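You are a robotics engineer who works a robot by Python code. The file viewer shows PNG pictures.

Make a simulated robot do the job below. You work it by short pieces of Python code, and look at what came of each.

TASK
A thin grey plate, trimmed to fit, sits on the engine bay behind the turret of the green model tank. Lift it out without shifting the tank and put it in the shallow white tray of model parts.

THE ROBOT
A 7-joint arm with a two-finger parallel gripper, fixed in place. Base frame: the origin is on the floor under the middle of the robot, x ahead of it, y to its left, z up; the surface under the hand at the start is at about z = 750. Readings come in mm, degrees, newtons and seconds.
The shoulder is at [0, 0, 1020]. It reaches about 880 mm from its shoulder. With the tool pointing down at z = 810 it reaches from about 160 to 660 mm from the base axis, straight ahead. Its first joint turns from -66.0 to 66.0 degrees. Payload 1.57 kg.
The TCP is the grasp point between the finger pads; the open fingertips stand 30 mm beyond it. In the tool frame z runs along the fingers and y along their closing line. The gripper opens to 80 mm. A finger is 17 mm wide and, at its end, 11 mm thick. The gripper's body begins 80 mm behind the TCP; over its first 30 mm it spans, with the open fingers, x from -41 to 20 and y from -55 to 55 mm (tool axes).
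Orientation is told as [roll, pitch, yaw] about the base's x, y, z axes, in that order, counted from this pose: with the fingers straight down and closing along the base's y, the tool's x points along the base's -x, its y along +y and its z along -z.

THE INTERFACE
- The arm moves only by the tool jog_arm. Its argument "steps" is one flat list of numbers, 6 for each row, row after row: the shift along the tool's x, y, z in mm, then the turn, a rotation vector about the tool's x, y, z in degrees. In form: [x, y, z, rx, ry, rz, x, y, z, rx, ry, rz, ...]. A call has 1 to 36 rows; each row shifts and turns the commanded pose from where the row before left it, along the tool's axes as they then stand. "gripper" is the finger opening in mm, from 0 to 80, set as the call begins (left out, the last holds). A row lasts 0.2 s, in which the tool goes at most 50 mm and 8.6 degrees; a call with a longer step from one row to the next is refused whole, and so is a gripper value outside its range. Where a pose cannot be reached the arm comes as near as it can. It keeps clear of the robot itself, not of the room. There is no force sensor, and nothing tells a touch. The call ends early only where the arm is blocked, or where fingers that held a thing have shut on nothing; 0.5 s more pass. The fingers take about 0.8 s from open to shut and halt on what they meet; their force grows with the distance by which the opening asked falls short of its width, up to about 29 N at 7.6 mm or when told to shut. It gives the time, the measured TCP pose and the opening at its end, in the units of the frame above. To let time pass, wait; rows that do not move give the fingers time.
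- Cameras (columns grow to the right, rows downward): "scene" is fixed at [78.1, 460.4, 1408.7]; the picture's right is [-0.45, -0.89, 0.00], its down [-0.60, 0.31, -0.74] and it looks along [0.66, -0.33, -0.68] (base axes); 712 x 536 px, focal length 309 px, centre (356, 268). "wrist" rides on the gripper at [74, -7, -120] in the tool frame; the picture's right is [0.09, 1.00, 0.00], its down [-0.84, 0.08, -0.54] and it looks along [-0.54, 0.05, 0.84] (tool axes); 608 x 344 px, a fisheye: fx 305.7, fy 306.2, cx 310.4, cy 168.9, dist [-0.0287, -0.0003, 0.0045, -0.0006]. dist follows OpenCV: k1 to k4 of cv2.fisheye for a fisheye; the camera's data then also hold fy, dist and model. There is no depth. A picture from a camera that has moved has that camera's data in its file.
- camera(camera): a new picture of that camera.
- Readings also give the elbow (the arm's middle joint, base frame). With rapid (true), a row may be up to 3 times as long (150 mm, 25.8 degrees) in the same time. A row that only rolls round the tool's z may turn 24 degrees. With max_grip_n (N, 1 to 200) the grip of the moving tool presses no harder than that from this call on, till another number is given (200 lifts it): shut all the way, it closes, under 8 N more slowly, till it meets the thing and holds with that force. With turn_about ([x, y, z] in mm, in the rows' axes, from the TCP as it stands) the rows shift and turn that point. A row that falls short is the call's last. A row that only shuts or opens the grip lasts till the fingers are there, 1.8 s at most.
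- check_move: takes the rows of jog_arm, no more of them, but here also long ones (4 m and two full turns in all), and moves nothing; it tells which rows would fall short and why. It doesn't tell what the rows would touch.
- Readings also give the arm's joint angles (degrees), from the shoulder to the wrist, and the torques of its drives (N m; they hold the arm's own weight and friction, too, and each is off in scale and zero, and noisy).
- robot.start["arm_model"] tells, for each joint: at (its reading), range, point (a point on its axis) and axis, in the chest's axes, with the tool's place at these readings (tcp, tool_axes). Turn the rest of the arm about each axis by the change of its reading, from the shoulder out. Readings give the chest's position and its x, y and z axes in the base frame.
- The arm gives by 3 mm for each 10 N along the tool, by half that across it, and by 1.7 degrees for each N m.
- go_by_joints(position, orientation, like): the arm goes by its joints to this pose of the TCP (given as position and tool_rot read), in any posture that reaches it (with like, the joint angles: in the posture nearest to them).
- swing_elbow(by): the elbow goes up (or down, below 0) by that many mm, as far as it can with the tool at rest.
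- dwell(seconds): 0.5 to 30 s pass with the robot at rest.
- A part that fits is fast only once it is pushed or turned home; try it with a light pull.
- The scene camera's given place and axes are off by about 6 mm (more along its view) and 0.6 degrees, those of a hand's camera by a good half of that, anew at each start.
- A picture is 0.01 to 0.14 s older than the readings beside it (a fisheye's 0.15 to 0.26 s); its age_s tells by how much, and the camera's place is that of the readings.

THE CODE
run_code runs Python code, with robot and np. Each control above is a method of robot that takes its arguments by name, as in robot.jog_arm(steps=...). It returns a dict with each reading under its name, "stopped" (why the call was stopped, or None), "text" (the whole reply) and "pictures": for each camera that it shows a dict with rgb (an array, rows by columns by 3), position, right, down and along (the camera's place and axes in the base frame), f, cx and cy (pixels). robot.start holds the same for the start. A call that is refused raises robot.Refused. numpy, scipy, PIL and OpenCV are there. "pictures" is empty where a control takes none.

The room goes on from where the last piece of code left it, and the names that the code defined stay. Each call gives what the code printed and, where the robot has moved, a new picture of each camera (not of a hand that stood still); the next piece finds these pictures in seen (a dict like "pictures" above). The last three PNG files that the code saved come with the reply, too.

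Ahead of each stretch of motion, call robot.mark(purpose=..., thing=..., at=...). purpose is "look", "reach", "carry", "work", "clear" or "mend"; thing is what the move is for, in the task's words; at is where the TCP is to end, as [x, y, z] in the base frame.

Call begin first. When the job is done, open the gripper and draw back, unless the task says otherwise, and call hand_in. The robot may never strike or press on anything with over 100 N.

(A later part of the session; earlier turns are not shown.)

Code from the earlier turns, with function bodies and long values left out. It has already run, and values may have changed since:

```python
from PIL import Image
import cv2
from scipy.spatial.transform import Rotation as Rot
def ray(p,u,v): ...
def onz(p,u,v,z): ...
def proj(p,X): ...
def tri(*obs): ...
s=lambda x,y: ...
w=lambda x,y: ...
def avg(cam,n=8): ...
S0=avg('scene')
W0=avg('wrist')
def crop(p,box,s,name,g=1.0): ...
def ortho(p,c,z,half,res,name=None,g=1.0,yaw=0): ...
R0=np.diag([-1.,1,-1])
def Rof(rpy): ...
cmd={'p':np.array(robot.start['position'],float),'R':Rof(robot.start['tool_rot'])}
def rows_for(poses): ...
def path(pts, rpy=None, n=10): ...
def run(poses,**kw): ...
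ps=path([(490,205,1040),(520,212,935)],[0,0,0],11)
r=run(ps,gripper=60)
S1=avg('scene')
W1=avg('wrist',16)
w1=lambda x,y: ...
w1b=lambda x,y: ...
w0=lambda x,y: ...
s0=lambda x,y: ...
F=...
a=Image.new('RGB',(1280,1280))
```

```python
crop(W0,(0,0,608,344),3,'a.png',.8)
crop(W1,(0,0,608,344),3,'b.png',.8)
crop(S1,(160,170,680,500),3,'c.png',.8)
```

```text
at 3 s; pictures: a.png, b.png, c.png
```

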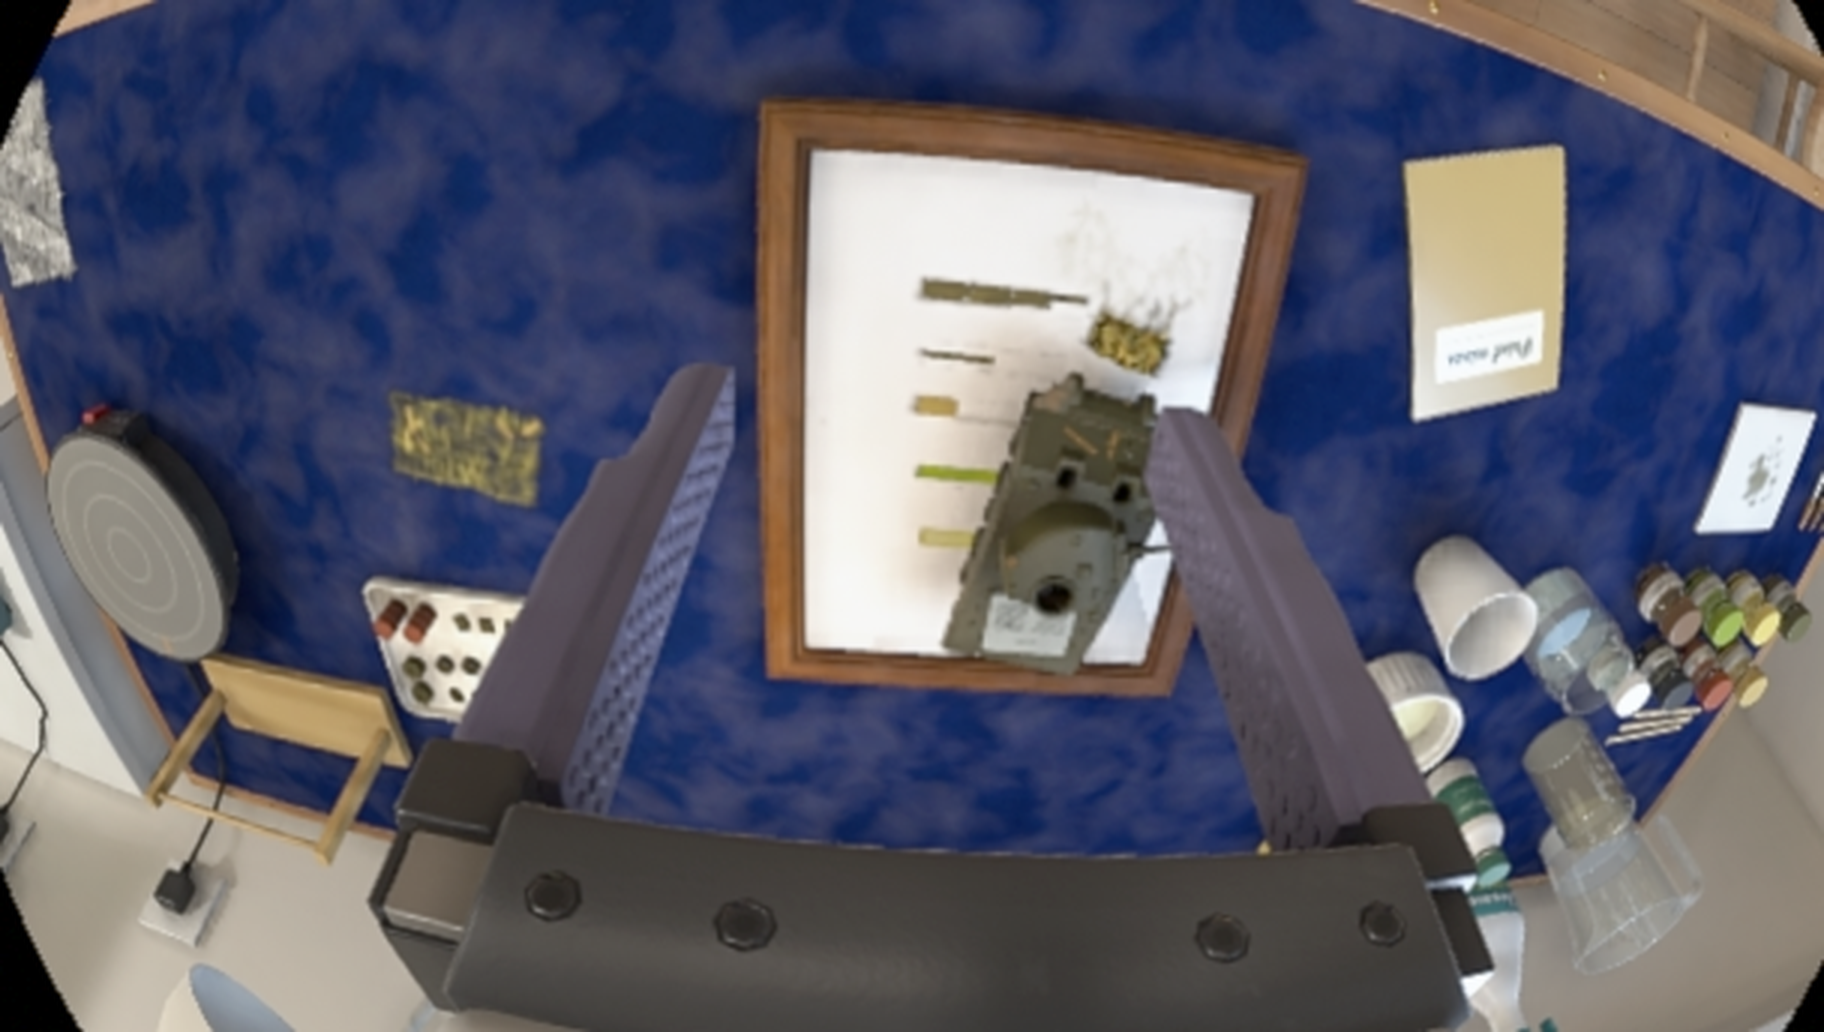

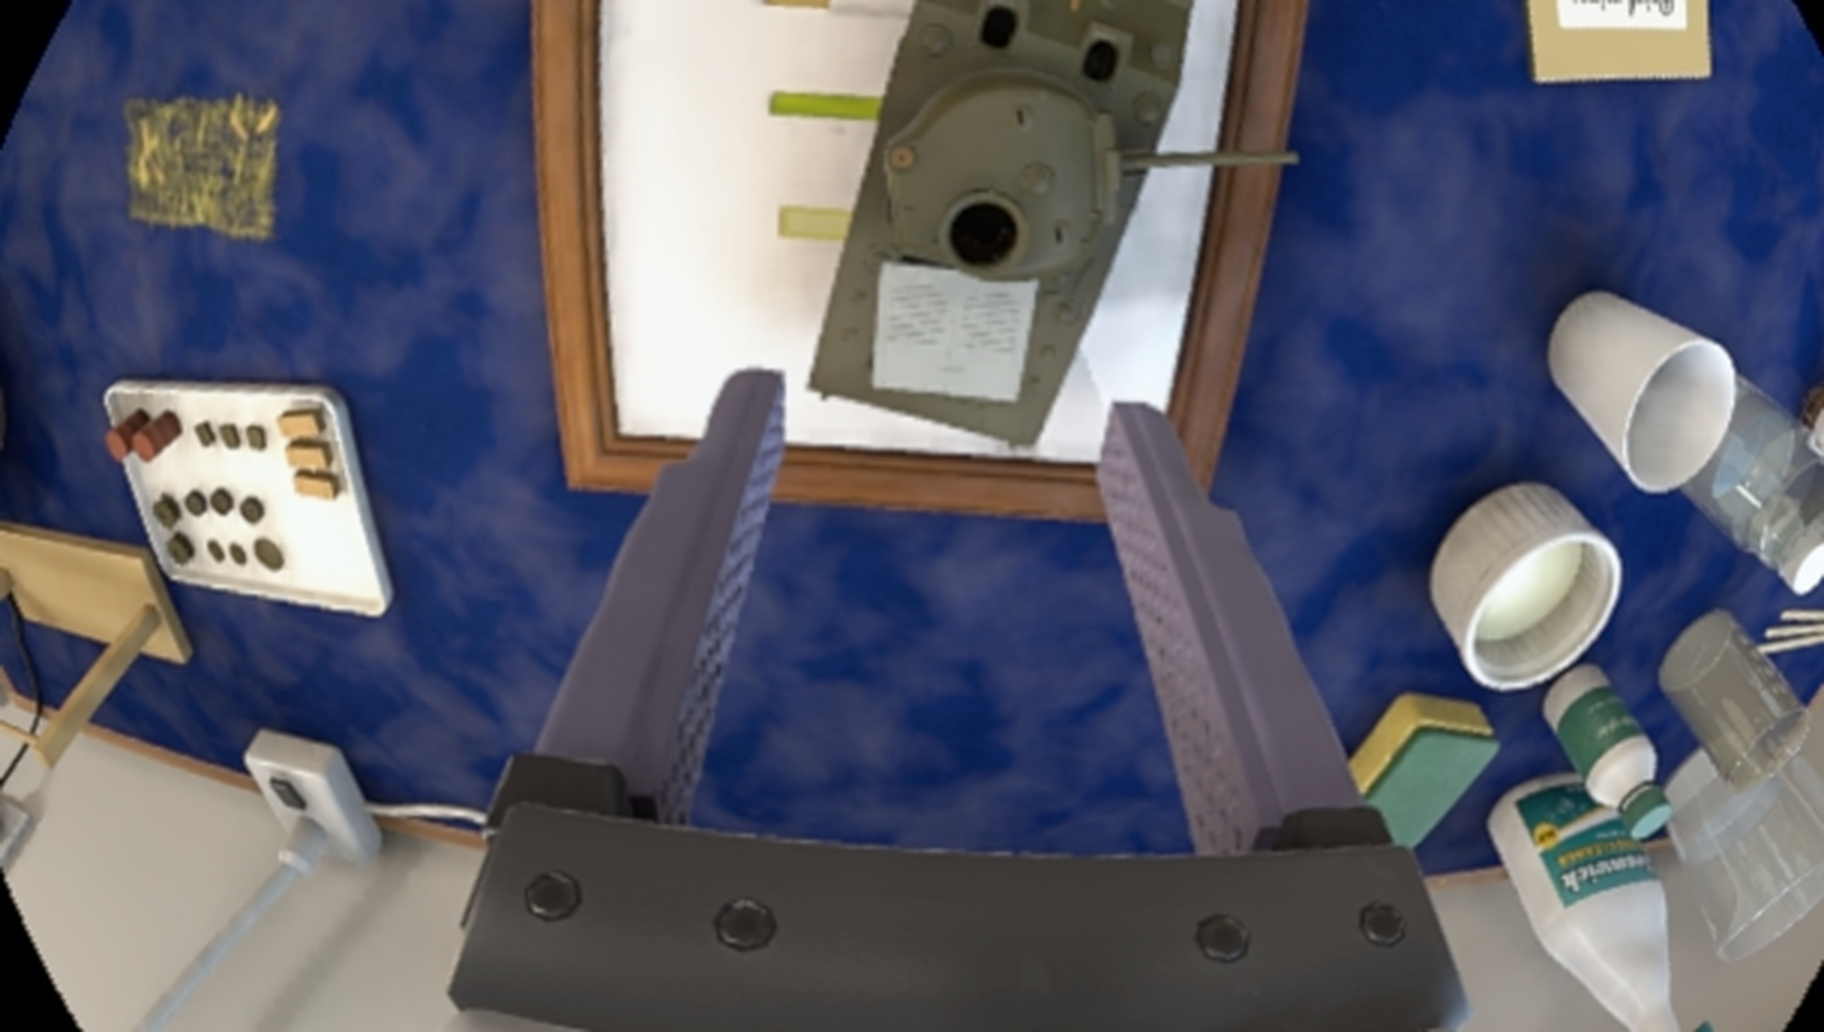

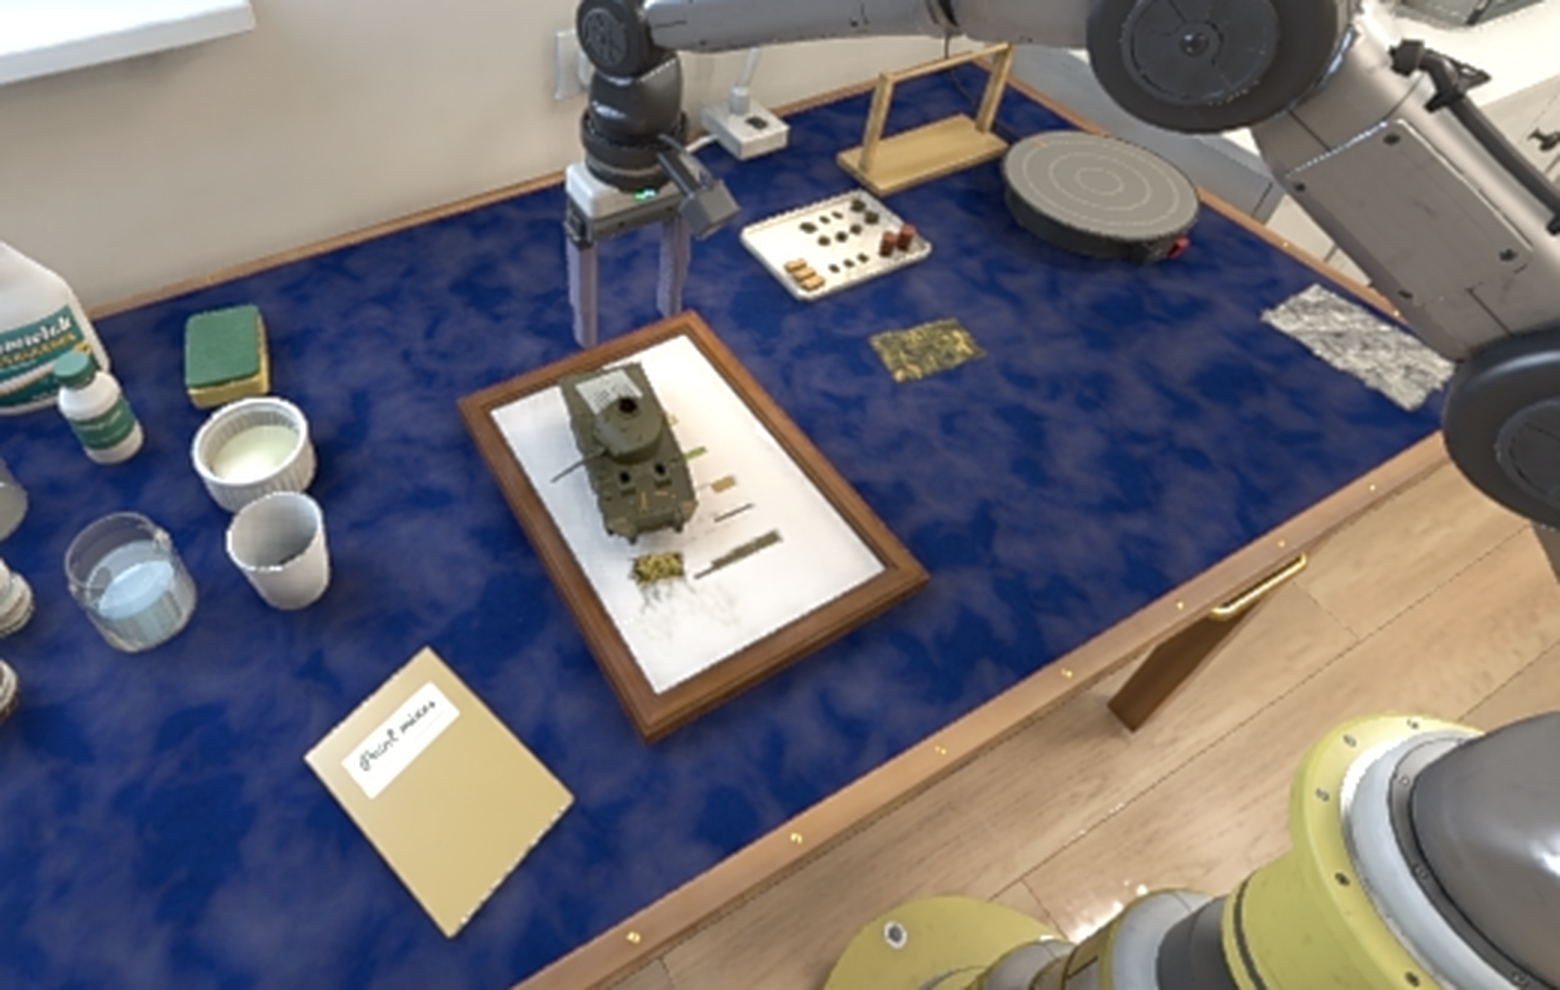

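```python
from scipy.optimize import least_squares
from scipy import ndimage as ndi
CEN=(520,130);HALF=450;RES=0.8
def tabimg(p,z):
    im=ortho(p,CEN,z,HALF,RES).astype(np.float32)
    m=(im[...,2]>1.35*im[...,0]+8)&(im[...,2]>1.3*im[...,1])&(im[...,1]<85)
    if p.get('model')=='fisheye':
        mk=np.full((344,608,3),255,np.uint8)
        g=p.get('gap',80)
        d=(80-g)*.9
        cv2.fillPoly(mk,[np.int32([[222+d,115],[252+d,115],[252+d,155],[212+d*1.5,275],[412-d*1.5,280],[372-d,160],[380-d,128],[410-d,128],[500-d,270],[510,344],[115,344],[120+d,250]])],(0,0,0))
        q=dict(p);q['rgb']=mk;m&=ortho(q,CEN,z,HALF,RES)[...,0]>250
    m=ndi.binary_erosion(ndi.binary_closing(m,iterations=1),iterations=3)
    g=im[...,0]+im[...,1]*.5
    G=lambda a,s:ndi.gaussian_filter(a*m,s)/(ndi.gaussian_filter(m*1.,s)+1e-6)
    return ((G(g,1.2)-G(g,12))*m).astype(np.float32),m
def px2w(i,j,z): return np.array([CEN[0]+(i+.5)/RES-HALF,CEN[1]+(j+.5)/RES-HALF,z])
def match(pa,pb,z=750,h=18,sr=16,step=22,thr=.8):
    A,ma=tabimg(pa,z);B,mb=tabimg(pb,z);n=len(A);out=[]
    for i in range(h+sr,n-h-sr,step):
        for j in range(h+sr,n-h-sr,step):
            if ma[i-h:i+h+1,j-h:j+h+1].mean()<.99 or mb[i-h:i+h+1,j-h:j+h+1].mean()<.9: continue
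            c=cv2.matchTemplate(B[i-h-sr:i+h+sr+1,j-h-sr:j+h+sr+1],A[i-h:i+h+1,j-h:j+h+1],cv2.TM_CCOEFF_NORMED)
            a,b=np.unravel_index(c.argmax(),c.shape)
            if c[a,b]<thr or min(a,b)==0 or max(a,b)==2*sr: continue
            if mb[i+a-sr-h:i+a-sr+h+1,j+b-sr-h:j+b-sr+h+1].mean()<.99: continue
            gx=np.array([c[a+1,b]-c[a-1,b],c[a,b+1]-c[a,b-1]])/2
            xy=(c[a+1,b+1]+c[a-1,b-1]-c[a+1,b-1]-c[a-1,b+1])/4
            H=np.array([[c[a+1,b]+c[a-1,b]-2*c[a,b],xy],[xy,c[a,b+1]+c[a,b-1]-2*c[a,b]]])
            da,db=np.clip(-np.linalg.solve(H,gx),-1,1)
            out.append((proj(pa,px2w(i,j,z))[0],proj(pb,px2w(i+a-sr+da,j+b-sr+db,z))[0]))
    return out
W0.update(gap=80,tcp=np.array(robot.start['position']),R=Rof([0,0,0]));W1.update(gap=59.9,tcp=np.array(r['position']),R=Rof([0,0,0]))
V={'S':S1,'W0':W0,'W1':W1}
M={('W0','W1'):match(W0,W1),('S','W0'):match(S1,W0),('S','W1'):match(S1,W1)}
print({k:len(v) for k,v in M.items()})
nm=lambda p:'S' if p.get('model')!='fisheye' else ('W0' if p['position'][0]<300 else 'W1')
PT={k:{nm(p):(u,v) for p,u,v in o} for k,o in F.items()}
a3=lambda x,y:(x/3-.5,y/3-.5);s3=lambda x,y:(160+x/3-.5,170+y/3-.5)
PT['pap1']={'W0':a3(805,648),'W1':a3(619,434),'S':s3(685,334)}
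PT['nb1']={'W0':a3(1414,421),'W1':a3(1535,81),'S':s3(428,646)}
PT['nb2']={'W0':a3(1558,389),'W1':a3(1710,76),'S':s3(303,758)}
PT['pap2']={'W0':a3(811,149),'S':s3(885,569)}
PT['pap3']={'W0':a3(1253,195),'S':s3(657,694)}
PT['gun']={'W1':a3(1297,158),'S':s3(552,481)}
TIPS=[(80,-1,1,(215+478/16-.5,112+160/16-.5)),(80,-1,-1,(215+478/16-.5,112+560/16-.5)),(80,1,1,(372+245/16-.5,126+152/16-.5)),(80,1,-1,(372+143/16-.5,126+520/16-.5)),
(59.9,-1,1,(232+472/16-.5,112+180/16-.5)),(59.9,-1,-1,(232+475/16-.5,112+580/16-.5)),(59.9,1,1,(357+220/16-.5,126+122/16-.5)),(59.9,1,-1,(357+135/16-.5,126+510/16-.5))]
def adj(p,dr,dt):
    q=dict(p);Q=Rot.from_rotvec(dr,degrees=True).as_matrix()
    for k in('right','down','along'):q[k]=Q@p[k]
    q['position']=p['position']+dt;return q
def cams(x):
    C={'S':adj(V['S'],x[0:3],x[3:6])};i=15
    for k in V:
        if k=='S':continue
        T=V[k]['R']@R0
        C[k]=adj(V[k],T@x[6:9]+x[i:i+3],T@x[9:12]+x[i+3:i+6]);i+=6
    return C
def rays(p,uv):
    uv=np.asarray(uv,float)
    if p.get('model')=='fisheye':
        K=np.array([[p['f'],0,p['cx']],[0,p['fy'],p['cy']],[0,0,1.]])
        xy=cv2.fisheye.undistortPoints(uv[None].copy(),K,np.array(p['dist'],float))[0]
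    else: xy=(uv-[p['cx'],p['cy']])/p['f']
    return p['along']+xy[:,:1]*p['right']+xy[:,1:]*p['down']
def tri2(C,o):
    A=np.zeros((3,3));b=np.zeros(3)
    for k,uv in o.items():
        c,d=ray(C[k],*uv);wt=1/np.sum((c-[530,215,810])**2);Mx=(np.eye(3)-np.outer(d,d))*wt;A+=Mx;b+=Mx@c
    return np.linalg.solve(A,b)
def res(x,tipw=1,parts=False):
    C=cams(x);o={}
    for (a,b),m in M.items():
        if not m: continue
        ua=np.array([q[0] for q in m]);ub=np.array([q[1] for q in m]);d=rays(C[a],ua)
        X=C[a]['position']+d*((x[12]-C[a]['position'][2])/d[:,2:]);d=rays(C[b],ub)
        Y=C[b]['position']+d*((x[12]-C[b]['position'][2])/d[:,2:])
        o[a+b]=(X-Y)[:,:2].ravel()/.8
    for k,ob in PT.items():
        X=tri2(C,ob);o[k]=np.concatenate([proj(C[c],X)[0]-uv for c,uv in ob.items()])/.5
    c=adj(W0,x[6:9],x[9:12])
    o['tips']=tipw*np.concatenate([(proj(c,W0['tcp']+R0@[sx*x[13],sy*(g/2+x[14]),30])[0]-uv)/[.4,.4 if sx>0 else 1.5] for g,sy,sx,uv in TIPS])
    o['prior']=np.r_[x[:3]/.5,x[3:6]/6,x[6:9]/.35,x[9:12]/3,(x[12]-750)/5,(x[13]-8)/1,x[14]/.5,(x[15:].reshape(-1,6)/[.07,.07,.07,.6,.6,.6]).ravel()]
    return o if parts else np.concatenate(list(o.values()))
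np.set_printoptions(suppress=True,precision=2,linewidth=160)
def solve(tw=1):
    x0=np.zeros(15+6*(len(V)-1));x0[12]=750;x0[13]=8
    x=least_squares(res,x0,args=(tw,),loss='soft_l1',diff_step=None,x_scale=1).x
    print(x[:15]);print(x[15:].reshape(-1,6));print({k:round(float(np.sqrt(np.mean(v**2))),2) for k,v in res(x,1,True).items()})
    C=cams(x)
    for k,ob in PT.items():print(k,tri2(C,ob))
    return x,C
x,C=solve(0);x,C=solve(1)
```

```text
{('W0', 'W1'): 38, ('S', 'W0'): 66, ('S', 'W1'): 46}
[  0.21   0.12   0.24   5.18   7.69  -4.81  -0.14   0.08   0.41  -1.04  -1.29   3.78 743.72   8.     0.  ]
[[ 0.01  0.02 -0.04 -0.09  0.15 -0.19]
 [-0.01 -0.02  0.06  0.05 -0.2   0.31]]
{'W0W1': 0.31, 'SW0': 0.34, 'SW1': 0.31, 'pl_n-': 0.77, 'pl_f-': 0.3, 'pl_f+': 0.41, 'h_f-': 0.71, 'h_f+': 0.77, 'cup': 0.14, 'hat-': 0.22, 'hat+': 0.43, 'pap1': 0.26, 'nb1': 0.48, 'nb2': 0.4, 'pap2': 0.4, 'pap3': 0.11, 'gun': 0.13, 'tips': 10.59, 'prior': 0.62}
pl_n- [526.31 194.98 807.93]
pl_f- [568.48 195.02 801.93]
pl_f+ [568.53 239.79 802.79]
h_f- [573.22 174.08 796.04]
h_f+ [585.05 248.31 799.49]
cup [509.36 220.96 829.09]
hat- [456.03 219.8  806.75]
hat+ [461.68 248.3  805.75]
pap1 [617.62  96.53 757.19]
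nb1 [429.77 429.71 748.97]
nb2 [392.84 530.92 748.09]
pap2 [325.63  89.43 755.62]
pap3 [321.1  297.14 754.57]
gun [477.17 304.52 818.17]
[  0.2    0.13   0.28   0.25   6.69  -5.09  -0.14   0.09   0.46  -5.89  -2.05   3.65 743.68   7.97   0.48]
[[ 0.01  0.02 -0.05 -0.01  0.11 -0.19]
 [-0.01 -0.02  0.06  0.01 -0.15  0.31]]
{'W0W1': 0.3, 'SW0': 0.34, 'SW1': 0.31, 'pl_n-': 0.76, 'pl_f-': 0.31, 'pl_f+': 0.41, 'h_f-': 0.7, 'h_f+': 0.77, 'cup': 0.15, 'hat-': 0.22, 'hat+': 0.43, 'pap1': 0.25, 'nb1': 0.48, 'nb2': 0.41, 'pap2': 0.41, 'pap3': 0.11, 'gun': 0.14, 'tips': 0.7, 'prior': 0.73}
pl_n- [521.36 194.32 807.87]
pl_f- [563.51 194.4  801.87]
pl_f+ [563.52 239.15 802.72]
h_f- [568.25 173.47 795.99]
h_f+ [580.03 247.68 799.41]
cup [504.4  220.28 829.02]
hat- [451.08 219.08 806.69]
hat+ [456.7  247.58 805.69]
pap1 [612.7   95.98 757.15]
nb1 [424.64 428.88 748.94]
nb2 [387.63 530.02 748.06]
pap2 [320.82  88.65 755.6 ]
pap3 [316.12 296.28 754.55]
gun [472.15 303.79 818.09]
at 3 s; pictures: none, as the robot has not moved
```

```python
def grid(im,c,half,res,st=20):
    im=im.copy()
    for X in range(int(np.ceil((c[0]-half)/st))*st,int(c[0]+half),st):
        i=int((X-c[0]+half)*res);cv2.line(im,(0,i),(14,i),(255,0,0),1);cv2.putText(im,str(X),(16,i+4),0,.45,(255,60,60),1)
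        for Y in range(int(np.ceil((c[1]-half)/st))*st,int(c[1]+half),st):
            j=int((Y-c[1]+half)*res);cv2.circle(im,(j,i),1,(255,0,0),-1);cv2.putText(im,str(Y),(j-16,14),0,.45,(255,60,60),1)
    return im
c=(680,-140)
Image.fromarray(np.hstack([grid(ortho(C[k],c,747,110,4),c,110,4) for k in('S','W1')])).save('a.png')
c=(542,217)
Image.fromarray(grid(ortho(C['W1'],c,804,50,10,g=.7),c,50,10,10)).save('b.png')
for tgt,rpy in [((700,-90,780),(0,0,0)),((700,-90,780),(0,-8,0)),((700,-90,780),(0,-15,0)),((700,-90,780),(0,-22,0)),((670,-120,780),(0,0,0))]:
    print(tgt,rpy,robot.check_move(steps=rows_for(path([tgt],rpy,6)))['text'])
```

```text
(700, -90, 780) (0, 0, 0) would fall short: row 5, 6 (row 5: the arm is stretched; short by 51.0 mm and 0.0 degrees; no clear posture reaches the last pose from here; it does with the tool turned by [0.0, -30.0, 0.0] degrees about the base axes)
(700, -90, 780) (0, -8, 0) would fall short: row 6 (row 6: the arm is stretched; short by 24.0 mm and 0.0 degrees; no clear posture reaches the last pose from here; it does with the tool turned by [0.0, -30.0, 0.0] degrees about the base axes)
(700, -90, 780) (0, -15, 0) every row is in reach
(700, -90, 780) (0, -22, 0) every row is in reach
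(670, -120, 780) (0, 0, 0) would fall short: row 5, 6 (row 5: the arm is stretched; short by 5.0 mm and 0.0 degrees; no clear posture reaches the last pose from here; it does with the tool turned by [0.0, -30.0, 0.0] degrees about the base axes)
at 3 s; pictures: scene, wrist, a.png, b.png
```

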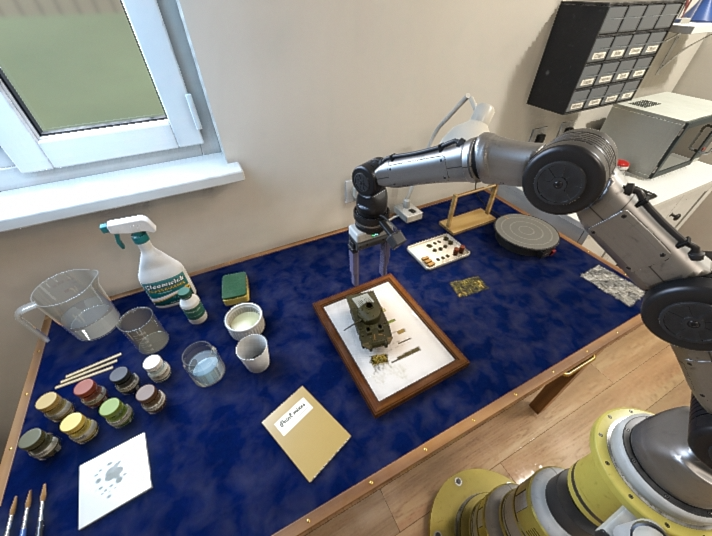

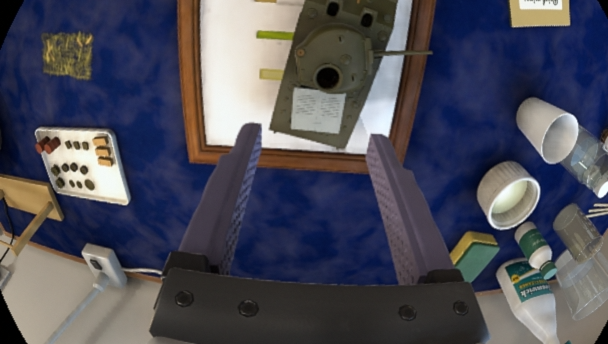

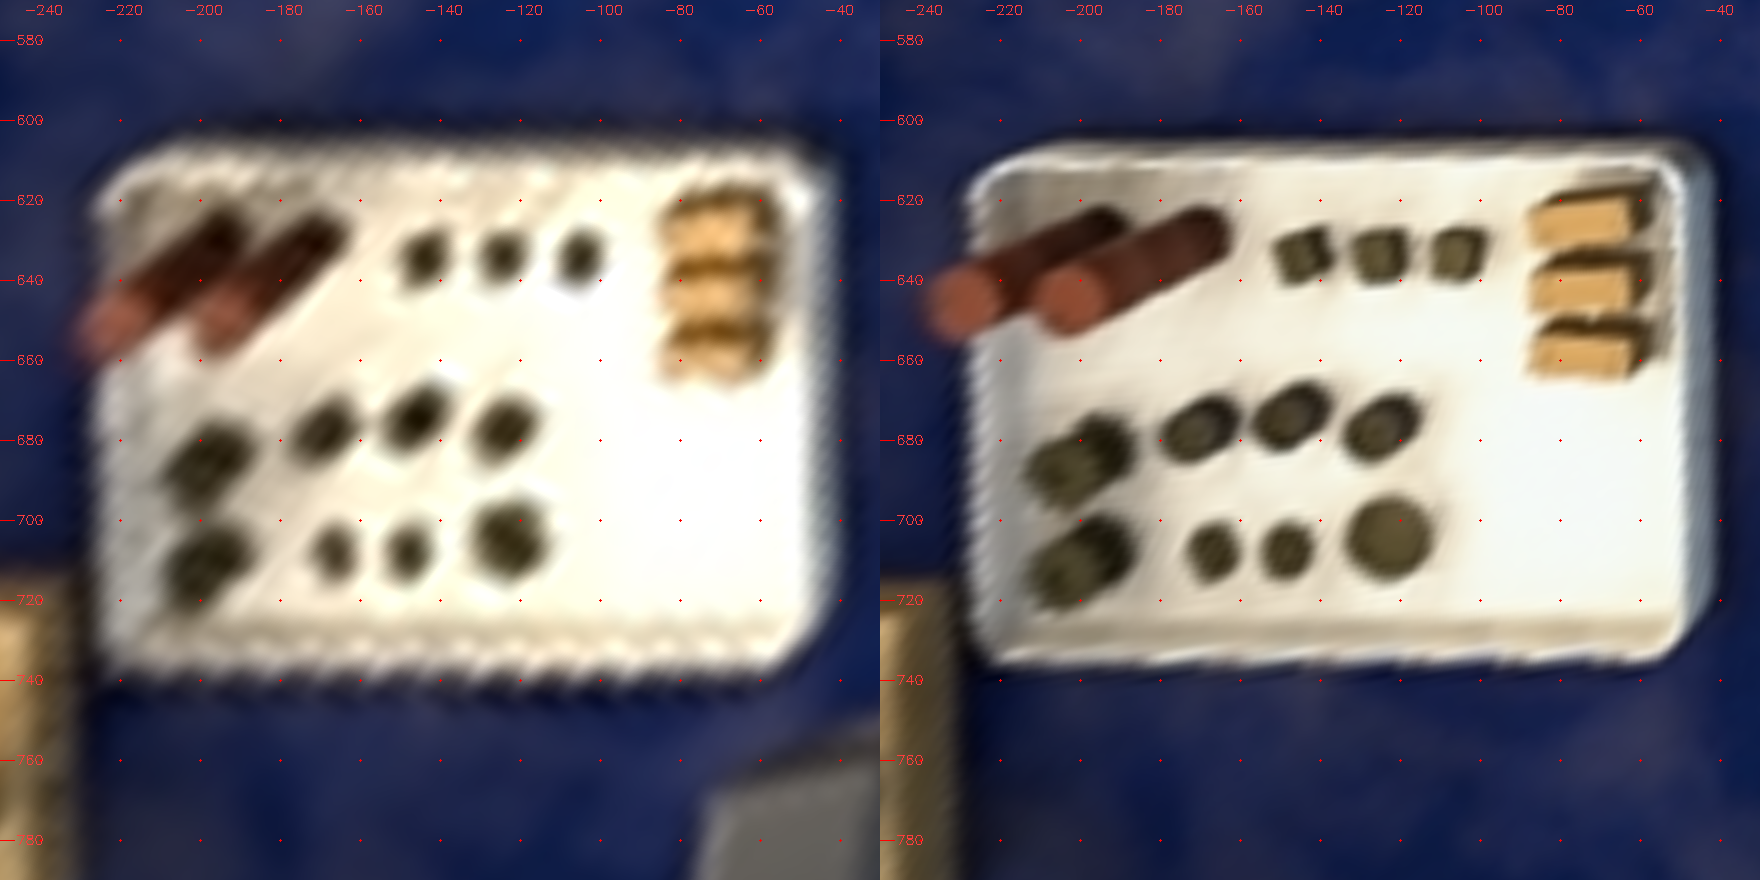

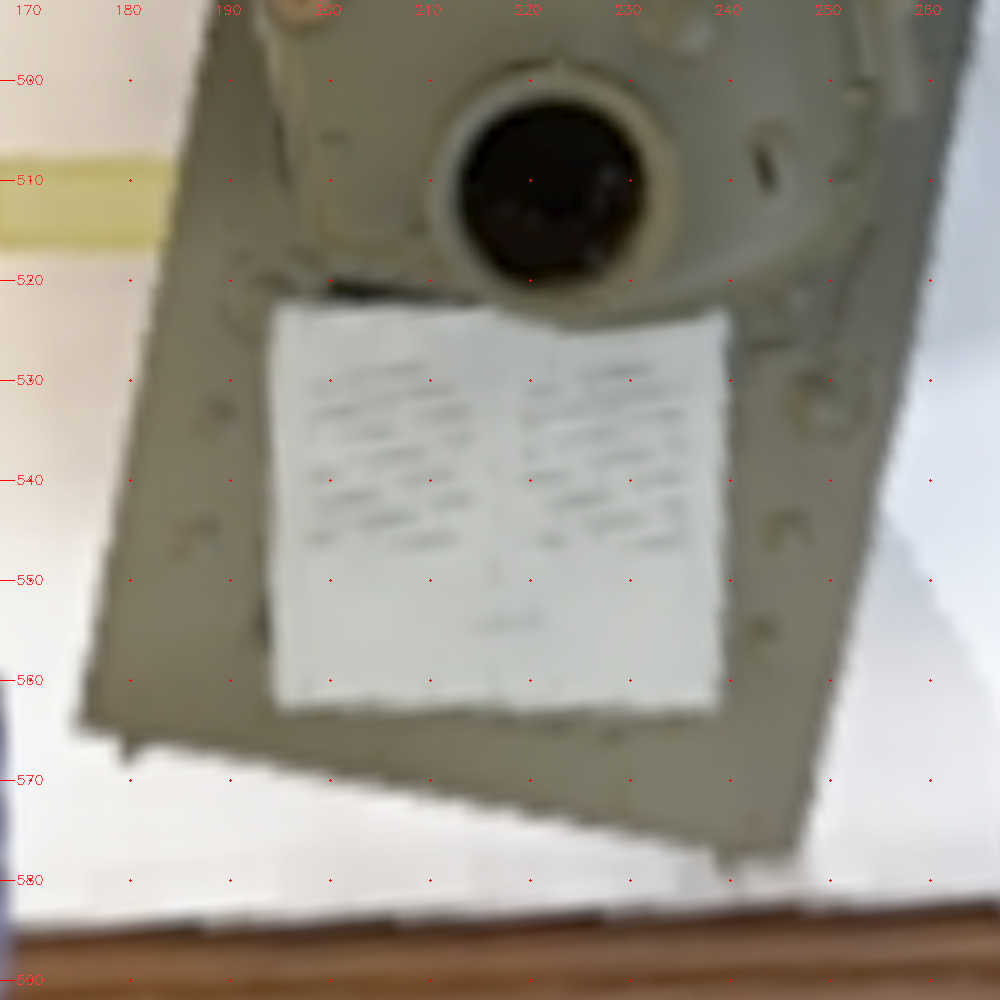

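```python
RPY=[1.4,7.5,0];Rg=Rof(RPY);n=-Rg[:,2]
pc=np.array([541.5,216.8,805.3])
t=pc+n*55
print(robot.check_move(steps=rows_for(path([pc+n*27],RPY,6)))['text'])
robot.mark(purpose='reach',thing='thin grey plate',at=[float(v) for v in t])
r=run(path([t+n*30,t],RPY,7),gripper=54)
def grab(r,k):
    p=avg('wrist',16);p.update(gap=r['finger_gap'],tcp=np.array(r['position']),R=Rof(r['tool_rot']),cmd=cmd['p'].copy(),r=r);V[k]=p;return p
W2=grab(r,'W2')
crop(W2,(240,70,390,190),8,'a.png',.8)
```

```text
every row is in reach
t: 4.5
position: [549.1, 216.8, 858.5]
tool_rot: [1.2, 7.6, 0.1]
finger_gap: 54.0
joint angles: [-20.1, 58.7, 6.5, 48.3, 3.8, 73.2, 18.7]
joint torques: [0.11, -16.16, -9.3, -4.25, 0.02, 0.06, -0.04]
elbow: [313.5, 117.8, 1168.1]
joints allow a turn about the tool's z of: [150.0, -190.0]
chest position: [-0.8, -0.4, 1019.0]
chest axes: [[1.0, 0.0, 0.0], [0.0, 1.0, 0.0], [0.0, 0.0, 1.0]]
cmd [548.68 215.46 859.81]
at 5 s; pictures: scene, wrist, a.png
```

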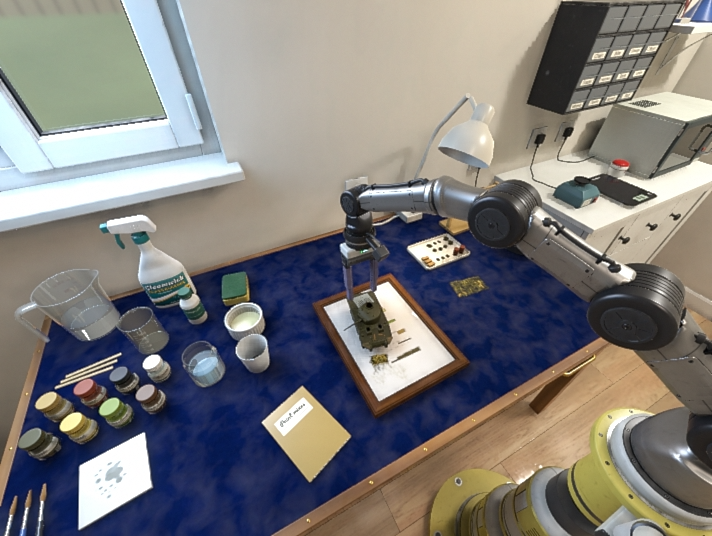

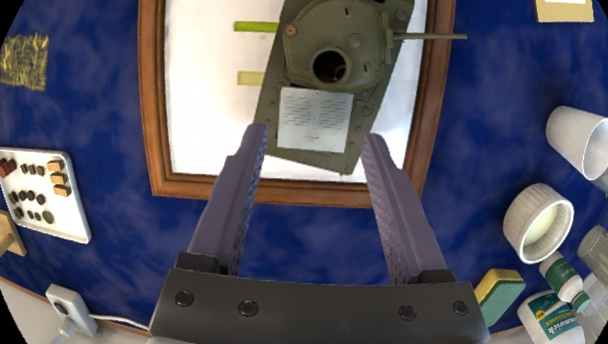

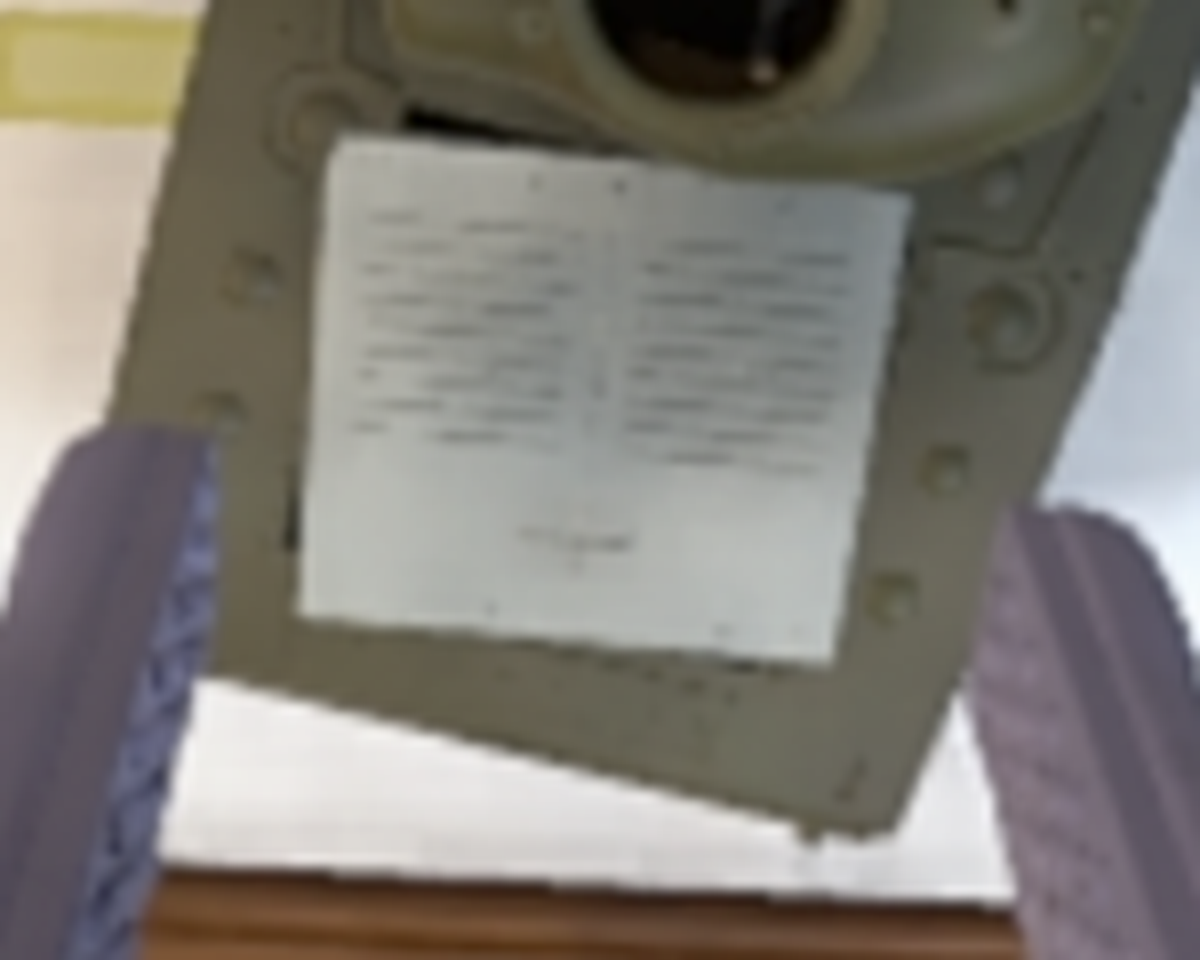

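```python
def quad(p,cs,skip={},hw=2.5):
    g=(p['f32'].mean(2)/255.)**1.0;cs=np.array(cs,float);L=[];cen=cs.mean(0)
    for e in range(4):
        a,b=cs[e],cs[(e+1)%4];d=(b-a)/np.linalg.norm(b-a);nn=np.array([d[1],-d[0]])
        if nn@(a-cen)<0: nn=-nn
        pts=[]
        for t in np.linspace(.07,.93,60):
            if e in skip and skip[e][0]<t<skip[e][1]: continue
            sv=np.linspace(-hw,hw,41);q=a+(b-a)*t+sv[:,None]*nn
            v=ndi.map_coordinates(g,[q[:,1],q[:,0]],order=3);hi=v[:4].mean();lo=v[-4:].mean();mid=(hi+lo)/2
            i=np.argmax(v<mid);f=(v[i-1]-mid)/(v[i-1]-v[i]);pts.append(q[i-1]+f*(q[i]-q[i-1]))
        pts=np.array(pts);m=pts.mean(0);u=np.linalg.svd(pts-m)[2][1];L.append(np.r_[u,-u@m])
    out=[]
    for e in range(4):
        h=np.cross(L[e-1],L[e]);out.append(h[:2]/h[2])
    return np.array(out)
w2=lambda x,y:(240+x/8-.5,70+y/8-.5)
Q2=quad(W2,[w2(332,134),w2(297,615),w2(832,664),w2(913,196)],{3:(.1,.5)})
Q1=quad(W1,[w1(*q)[1:] for q in [(290,222),(258,641),(738,688),(812,277)]],{3:(0,.55)})
print(Q1,Q2)
KS=['pl_n-','pl_f-','pl_f+','pl_n+'];PT['pl_n+']={}
for i,k in enumerate(KS): PT[k]['W1']=tuple(Q1[i]);PT[k]['W2']=tuple(Q2[i])
PT['h_f+']['W2']=w2(888,842)
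PT['cap+']={'W1':w1(903,388)[1:],'W2':w2(1010,320)}
PT['b1']={'W1':w1(843,520)[1:],'W2':w2(946,470)}
PT['b2']={'W1':w1(797,620)[1:],'W2':w2(895,597)}
PT['b3']={'W1':w1(215,335)[1:],'W2':w2(252,278)}
PT['bay']={'W1':w1(358,200)[1:],'W2':w2(408,105)}
C['W2']=adj(W2,x[6:9],x[9:12])
M={(a,b):match(C[a],C[b],743.7,sr=6,step=18) for a,b in [('W0','W1'),('S','W0'),('S','W1'),('W1','W2'),('W0','W2'),('S','W2')]}
print({k:len(v) for k,v in M.items()})
x,C=solve(1)
```

```text
[[293.22  86.97]
 [290.21 128.28]
 [338.54 133.36]
 [345.61  92.77]] [[280.52  85.68]
 [276.71 146.59]
 [343.53 152.43]
 [353.48  93.58]]
{('W0', 'W1'): 65, ('S', 'W0'): 220, ('S', 'W1'): 151, ('W1', 'W2'): 99, ('W0', 'W2'): 19, ('S', 'W2'): 91}
[  0.17   0.15   0.3    0.88   5.15  -5.91  -0.16   0.08   0.52  -6.28  -2.15   4.35 746.26   8.     0.64]
[[ 0.    0.06 -0.08  0.08  0.27 -0.3 ]
 [-0.02  0.    0.03 -1.05 -0.16  0.57]
 [ 0.02 -0.07  0.05  0.63 -0.13 -0.06]]
{'W0W1': 0.4, 'SW0': 0.3, 'SW1': 0.3, 'W1W2': 0.18, 'W0W2': 0.3, 'SW2': 0.33, 'pl_n-': 0.65, 'pl_f-': 0.24, 'pl_f+': 0.34, 'h_f-': 0.73, 'h_f+': 0.9, 'cup': 0.12, 'hat-': 0.21, 'hat+': 0.43, 'pap1': 0.27, 'nb1': 0.51, 'nb2': 0.41, 'pap2': 0.43, 'pap3': 0.14, 'gun': 0.14, 'pl_n+': 0.07, 'cap+': 0.04, 'b1': 0.03, 'b2': 0.48, 'b3': 0.09, 'bay': 0.09, 'tips': 0.65, 'prior': 0.84}
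pl_n- [519.38 194.04 810.48]
pl_f- [561.08 194.11 804.43]
pl_f+ [561.14 238.78 805.27]
h_f- [566.12 173.44 798.33]
h_f+ [579.33 247.34 800.02]
cup [502.57 220.   831.22]
hat- [449.54 218.77 809.01]
hat+ [455.11 247.11 808.01]
pap1 [610.45  96.32 759.58]
nb1 [423.12 427.4  751.49]
nb2 [386.26 528.   750.57]
pap2 [319.97  88.88 758.3 ]
pap3 [315.2  295.43 757.23]
gun [470.44 303.01 820.38]
pl_n+ [519.88 238.61 810.24]
cap+ [530.08 248.88 805.67]
b1 [542.86 245.33 806.72]
b2 [557.1  244.42 798.23]
b3 [534.28 188.1  798.14]
bay [517.28 199.8  808.43]
at 5 s; pictures: none, as the robot has not moved
```

```python
def toolcam(x):
    c=adj(W0,x[6:9],x[9:12]);q=dict(c)
    for k in('right','down','along'):q[k]=R0.T@c[k]
    q['position']=R0.T@(c['position']-W0['tcp']);return q
TC=toolcam(x)
def ax(c): return np.stack([c['right'],c['down'],c['along']],1)
def intool(k,X): return (np.atleast_2d(X)-C[k]['position'])@ax(C[k])@ax(TC).T+TC['position']
PL=np.array([tri2(C,PT[k]) for k in KS]);T=intool('W2',PL);print(TC['position']);print(T,T.mean(0))
# rectangle fit in one view
def rect(Q,wd=44.6):
    def f(y):
        L=np.array([[y[6]/2,-wd/2,0],[-y[6]/2,-wd/2,0],[-y[6]/2,wd/2,0],[y[6]/2,wd/2,0]])
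        return (proj(TC,Rot.from_rotvec(y[3:6],degrees=True).apply(L)+y[:3])-Q).ravel()
    o=least_squares(f,[0,0,50,0,0,0,42]);return o.x,np.abs(o.fun).max()
print(rect(Q2),rect(Q1))
q=dict(TC);q['rgb']=W2['rgb']
Image.fromarray(np.hstack([grid(ortho(q,(0,0),z,45,9,g=.7),(0,0),45,9,10) for z in (T.mean(0)[2],30)])).save('a.png')
S2=avg('scene');crop(S2,(335,270,395,330),16,'b.png',.8)
for sx in(-8,8):
  for sy in(-27.5,27.5,38): print(sx,sy,(proj(C['S'],W2['tcp']+W2['R']@[sx,sy,30])[0]+.5-[335,270])*16)
```

```text
[  79.38  -10.25 -124.25]
[[ 23.34 -23.09  52.03]
 [-18.8  -23.1   52.54]
 [-18.82  21.57  52.62]
 [ 22.73  21.46  53.13]] [ 2.11 -0.79 52.58]
(array([ 2.14, -0.86, 52.73,  0.05, -1.27,  0.09, 41.53]), np.float64(0.22488020179054047)) (array([-20.33,   4.87, 125.92,  -1.66,   7.14,  -0.17,  41.76]), np.float64(0.01813528082874427))
-8 -27.5 [564.44 298.53]
-8 27.5 [255.56 407.62]
-8 38 [194.88 429.05]
8 -27.5 [612.81 354.38]
8 27.5 [300.31 466.53]
8 38 [238.9  488.58]
at 5 s; pictures: a.png, b.png
```

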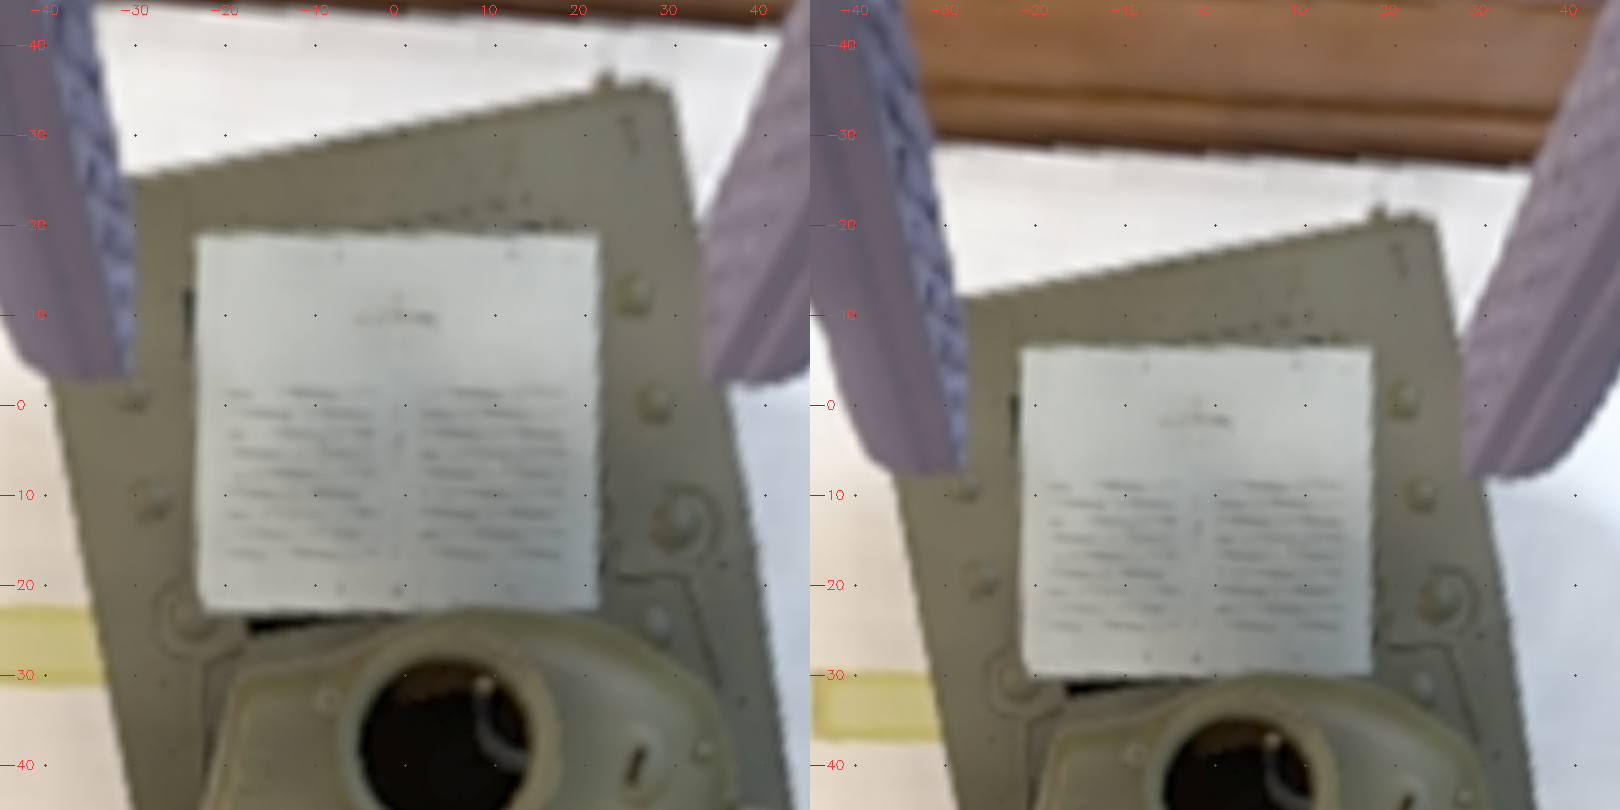

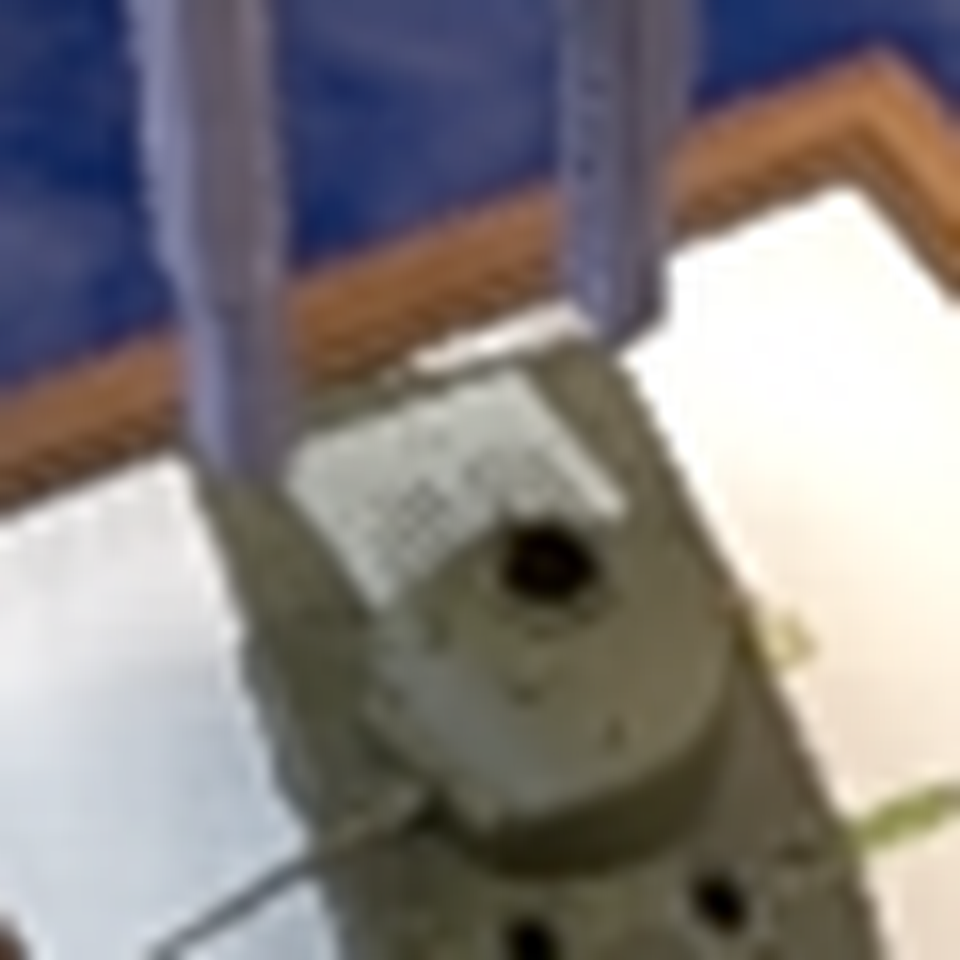

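```python
def tmove(d,n,**kw):
    return run(path([cmd['p']+cmd['R']@np.array(d,float)],None,n),**kw)
t=cmd['p']+cmd['R']@[2.6,-.8,24.5]
robot.mark(purpose='reach',thing='thin grey plate',at=[float(v) for v in t])
r=tmove([2.6,-.8,21.5],5)
W3=grab(r,'W3')
def plate(p,guess,skip={3:(.1,.55)}):
    L=np.array([[20.8,-22.3,0],[-20.8,-22.3,0],[-20.8,22.3,0],[20.8,22.3,0]])+guess
    Q=proj(TC,L)
    for hw in(4,2.5,2.5): Q=quad(p,Q,skip,hw)
    return Q
Q3=plate(W3,[-.5,0,31.2]);print(Q3,rect(Q3))
crop(W3,(240,80,390,200),8,'a.png',.8)
S3=avg('scene');crop(S3,(335,270,395,330),16,'b.png',.8)
```

```text
t: 5.8
position: [543.9, 215.3, 840.3]
tool_rot: [1.2, 7.5, 0.1]
finger_gap: 54.0
joint angles: [-20.2, 58.3, 8.3, 50.4, 3.9, 69.7, 18.5]
joint torques: [0.25, -15.94, -9.3, -4.05, 0.02, 0.06, -0.04]
elbow: [316.5, 117.5, 1162.5]
joints allow a turn about the tool's z of: [150.0, -190.0]
chest position: [-0.8, -0.4, 1019.0]
chest axes: [[1.0, 0.0, 0.0], [0.0, 1.0, 0.0], [0.0, 0.0, 1.0]]
cmd [543.29 215.18 838.82]
[[277.55 100.75]
 [273.8  166.34]
 [346.76 172.54]
 [358.36 109.58]] (array([ 0.09, -0.44, 31.61,  0.02, -1.94,  0.19, 41.22]), np.float64(0.27813269843314004))
at 6 s; pictures: scene, wrist, a.png, b.png
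```

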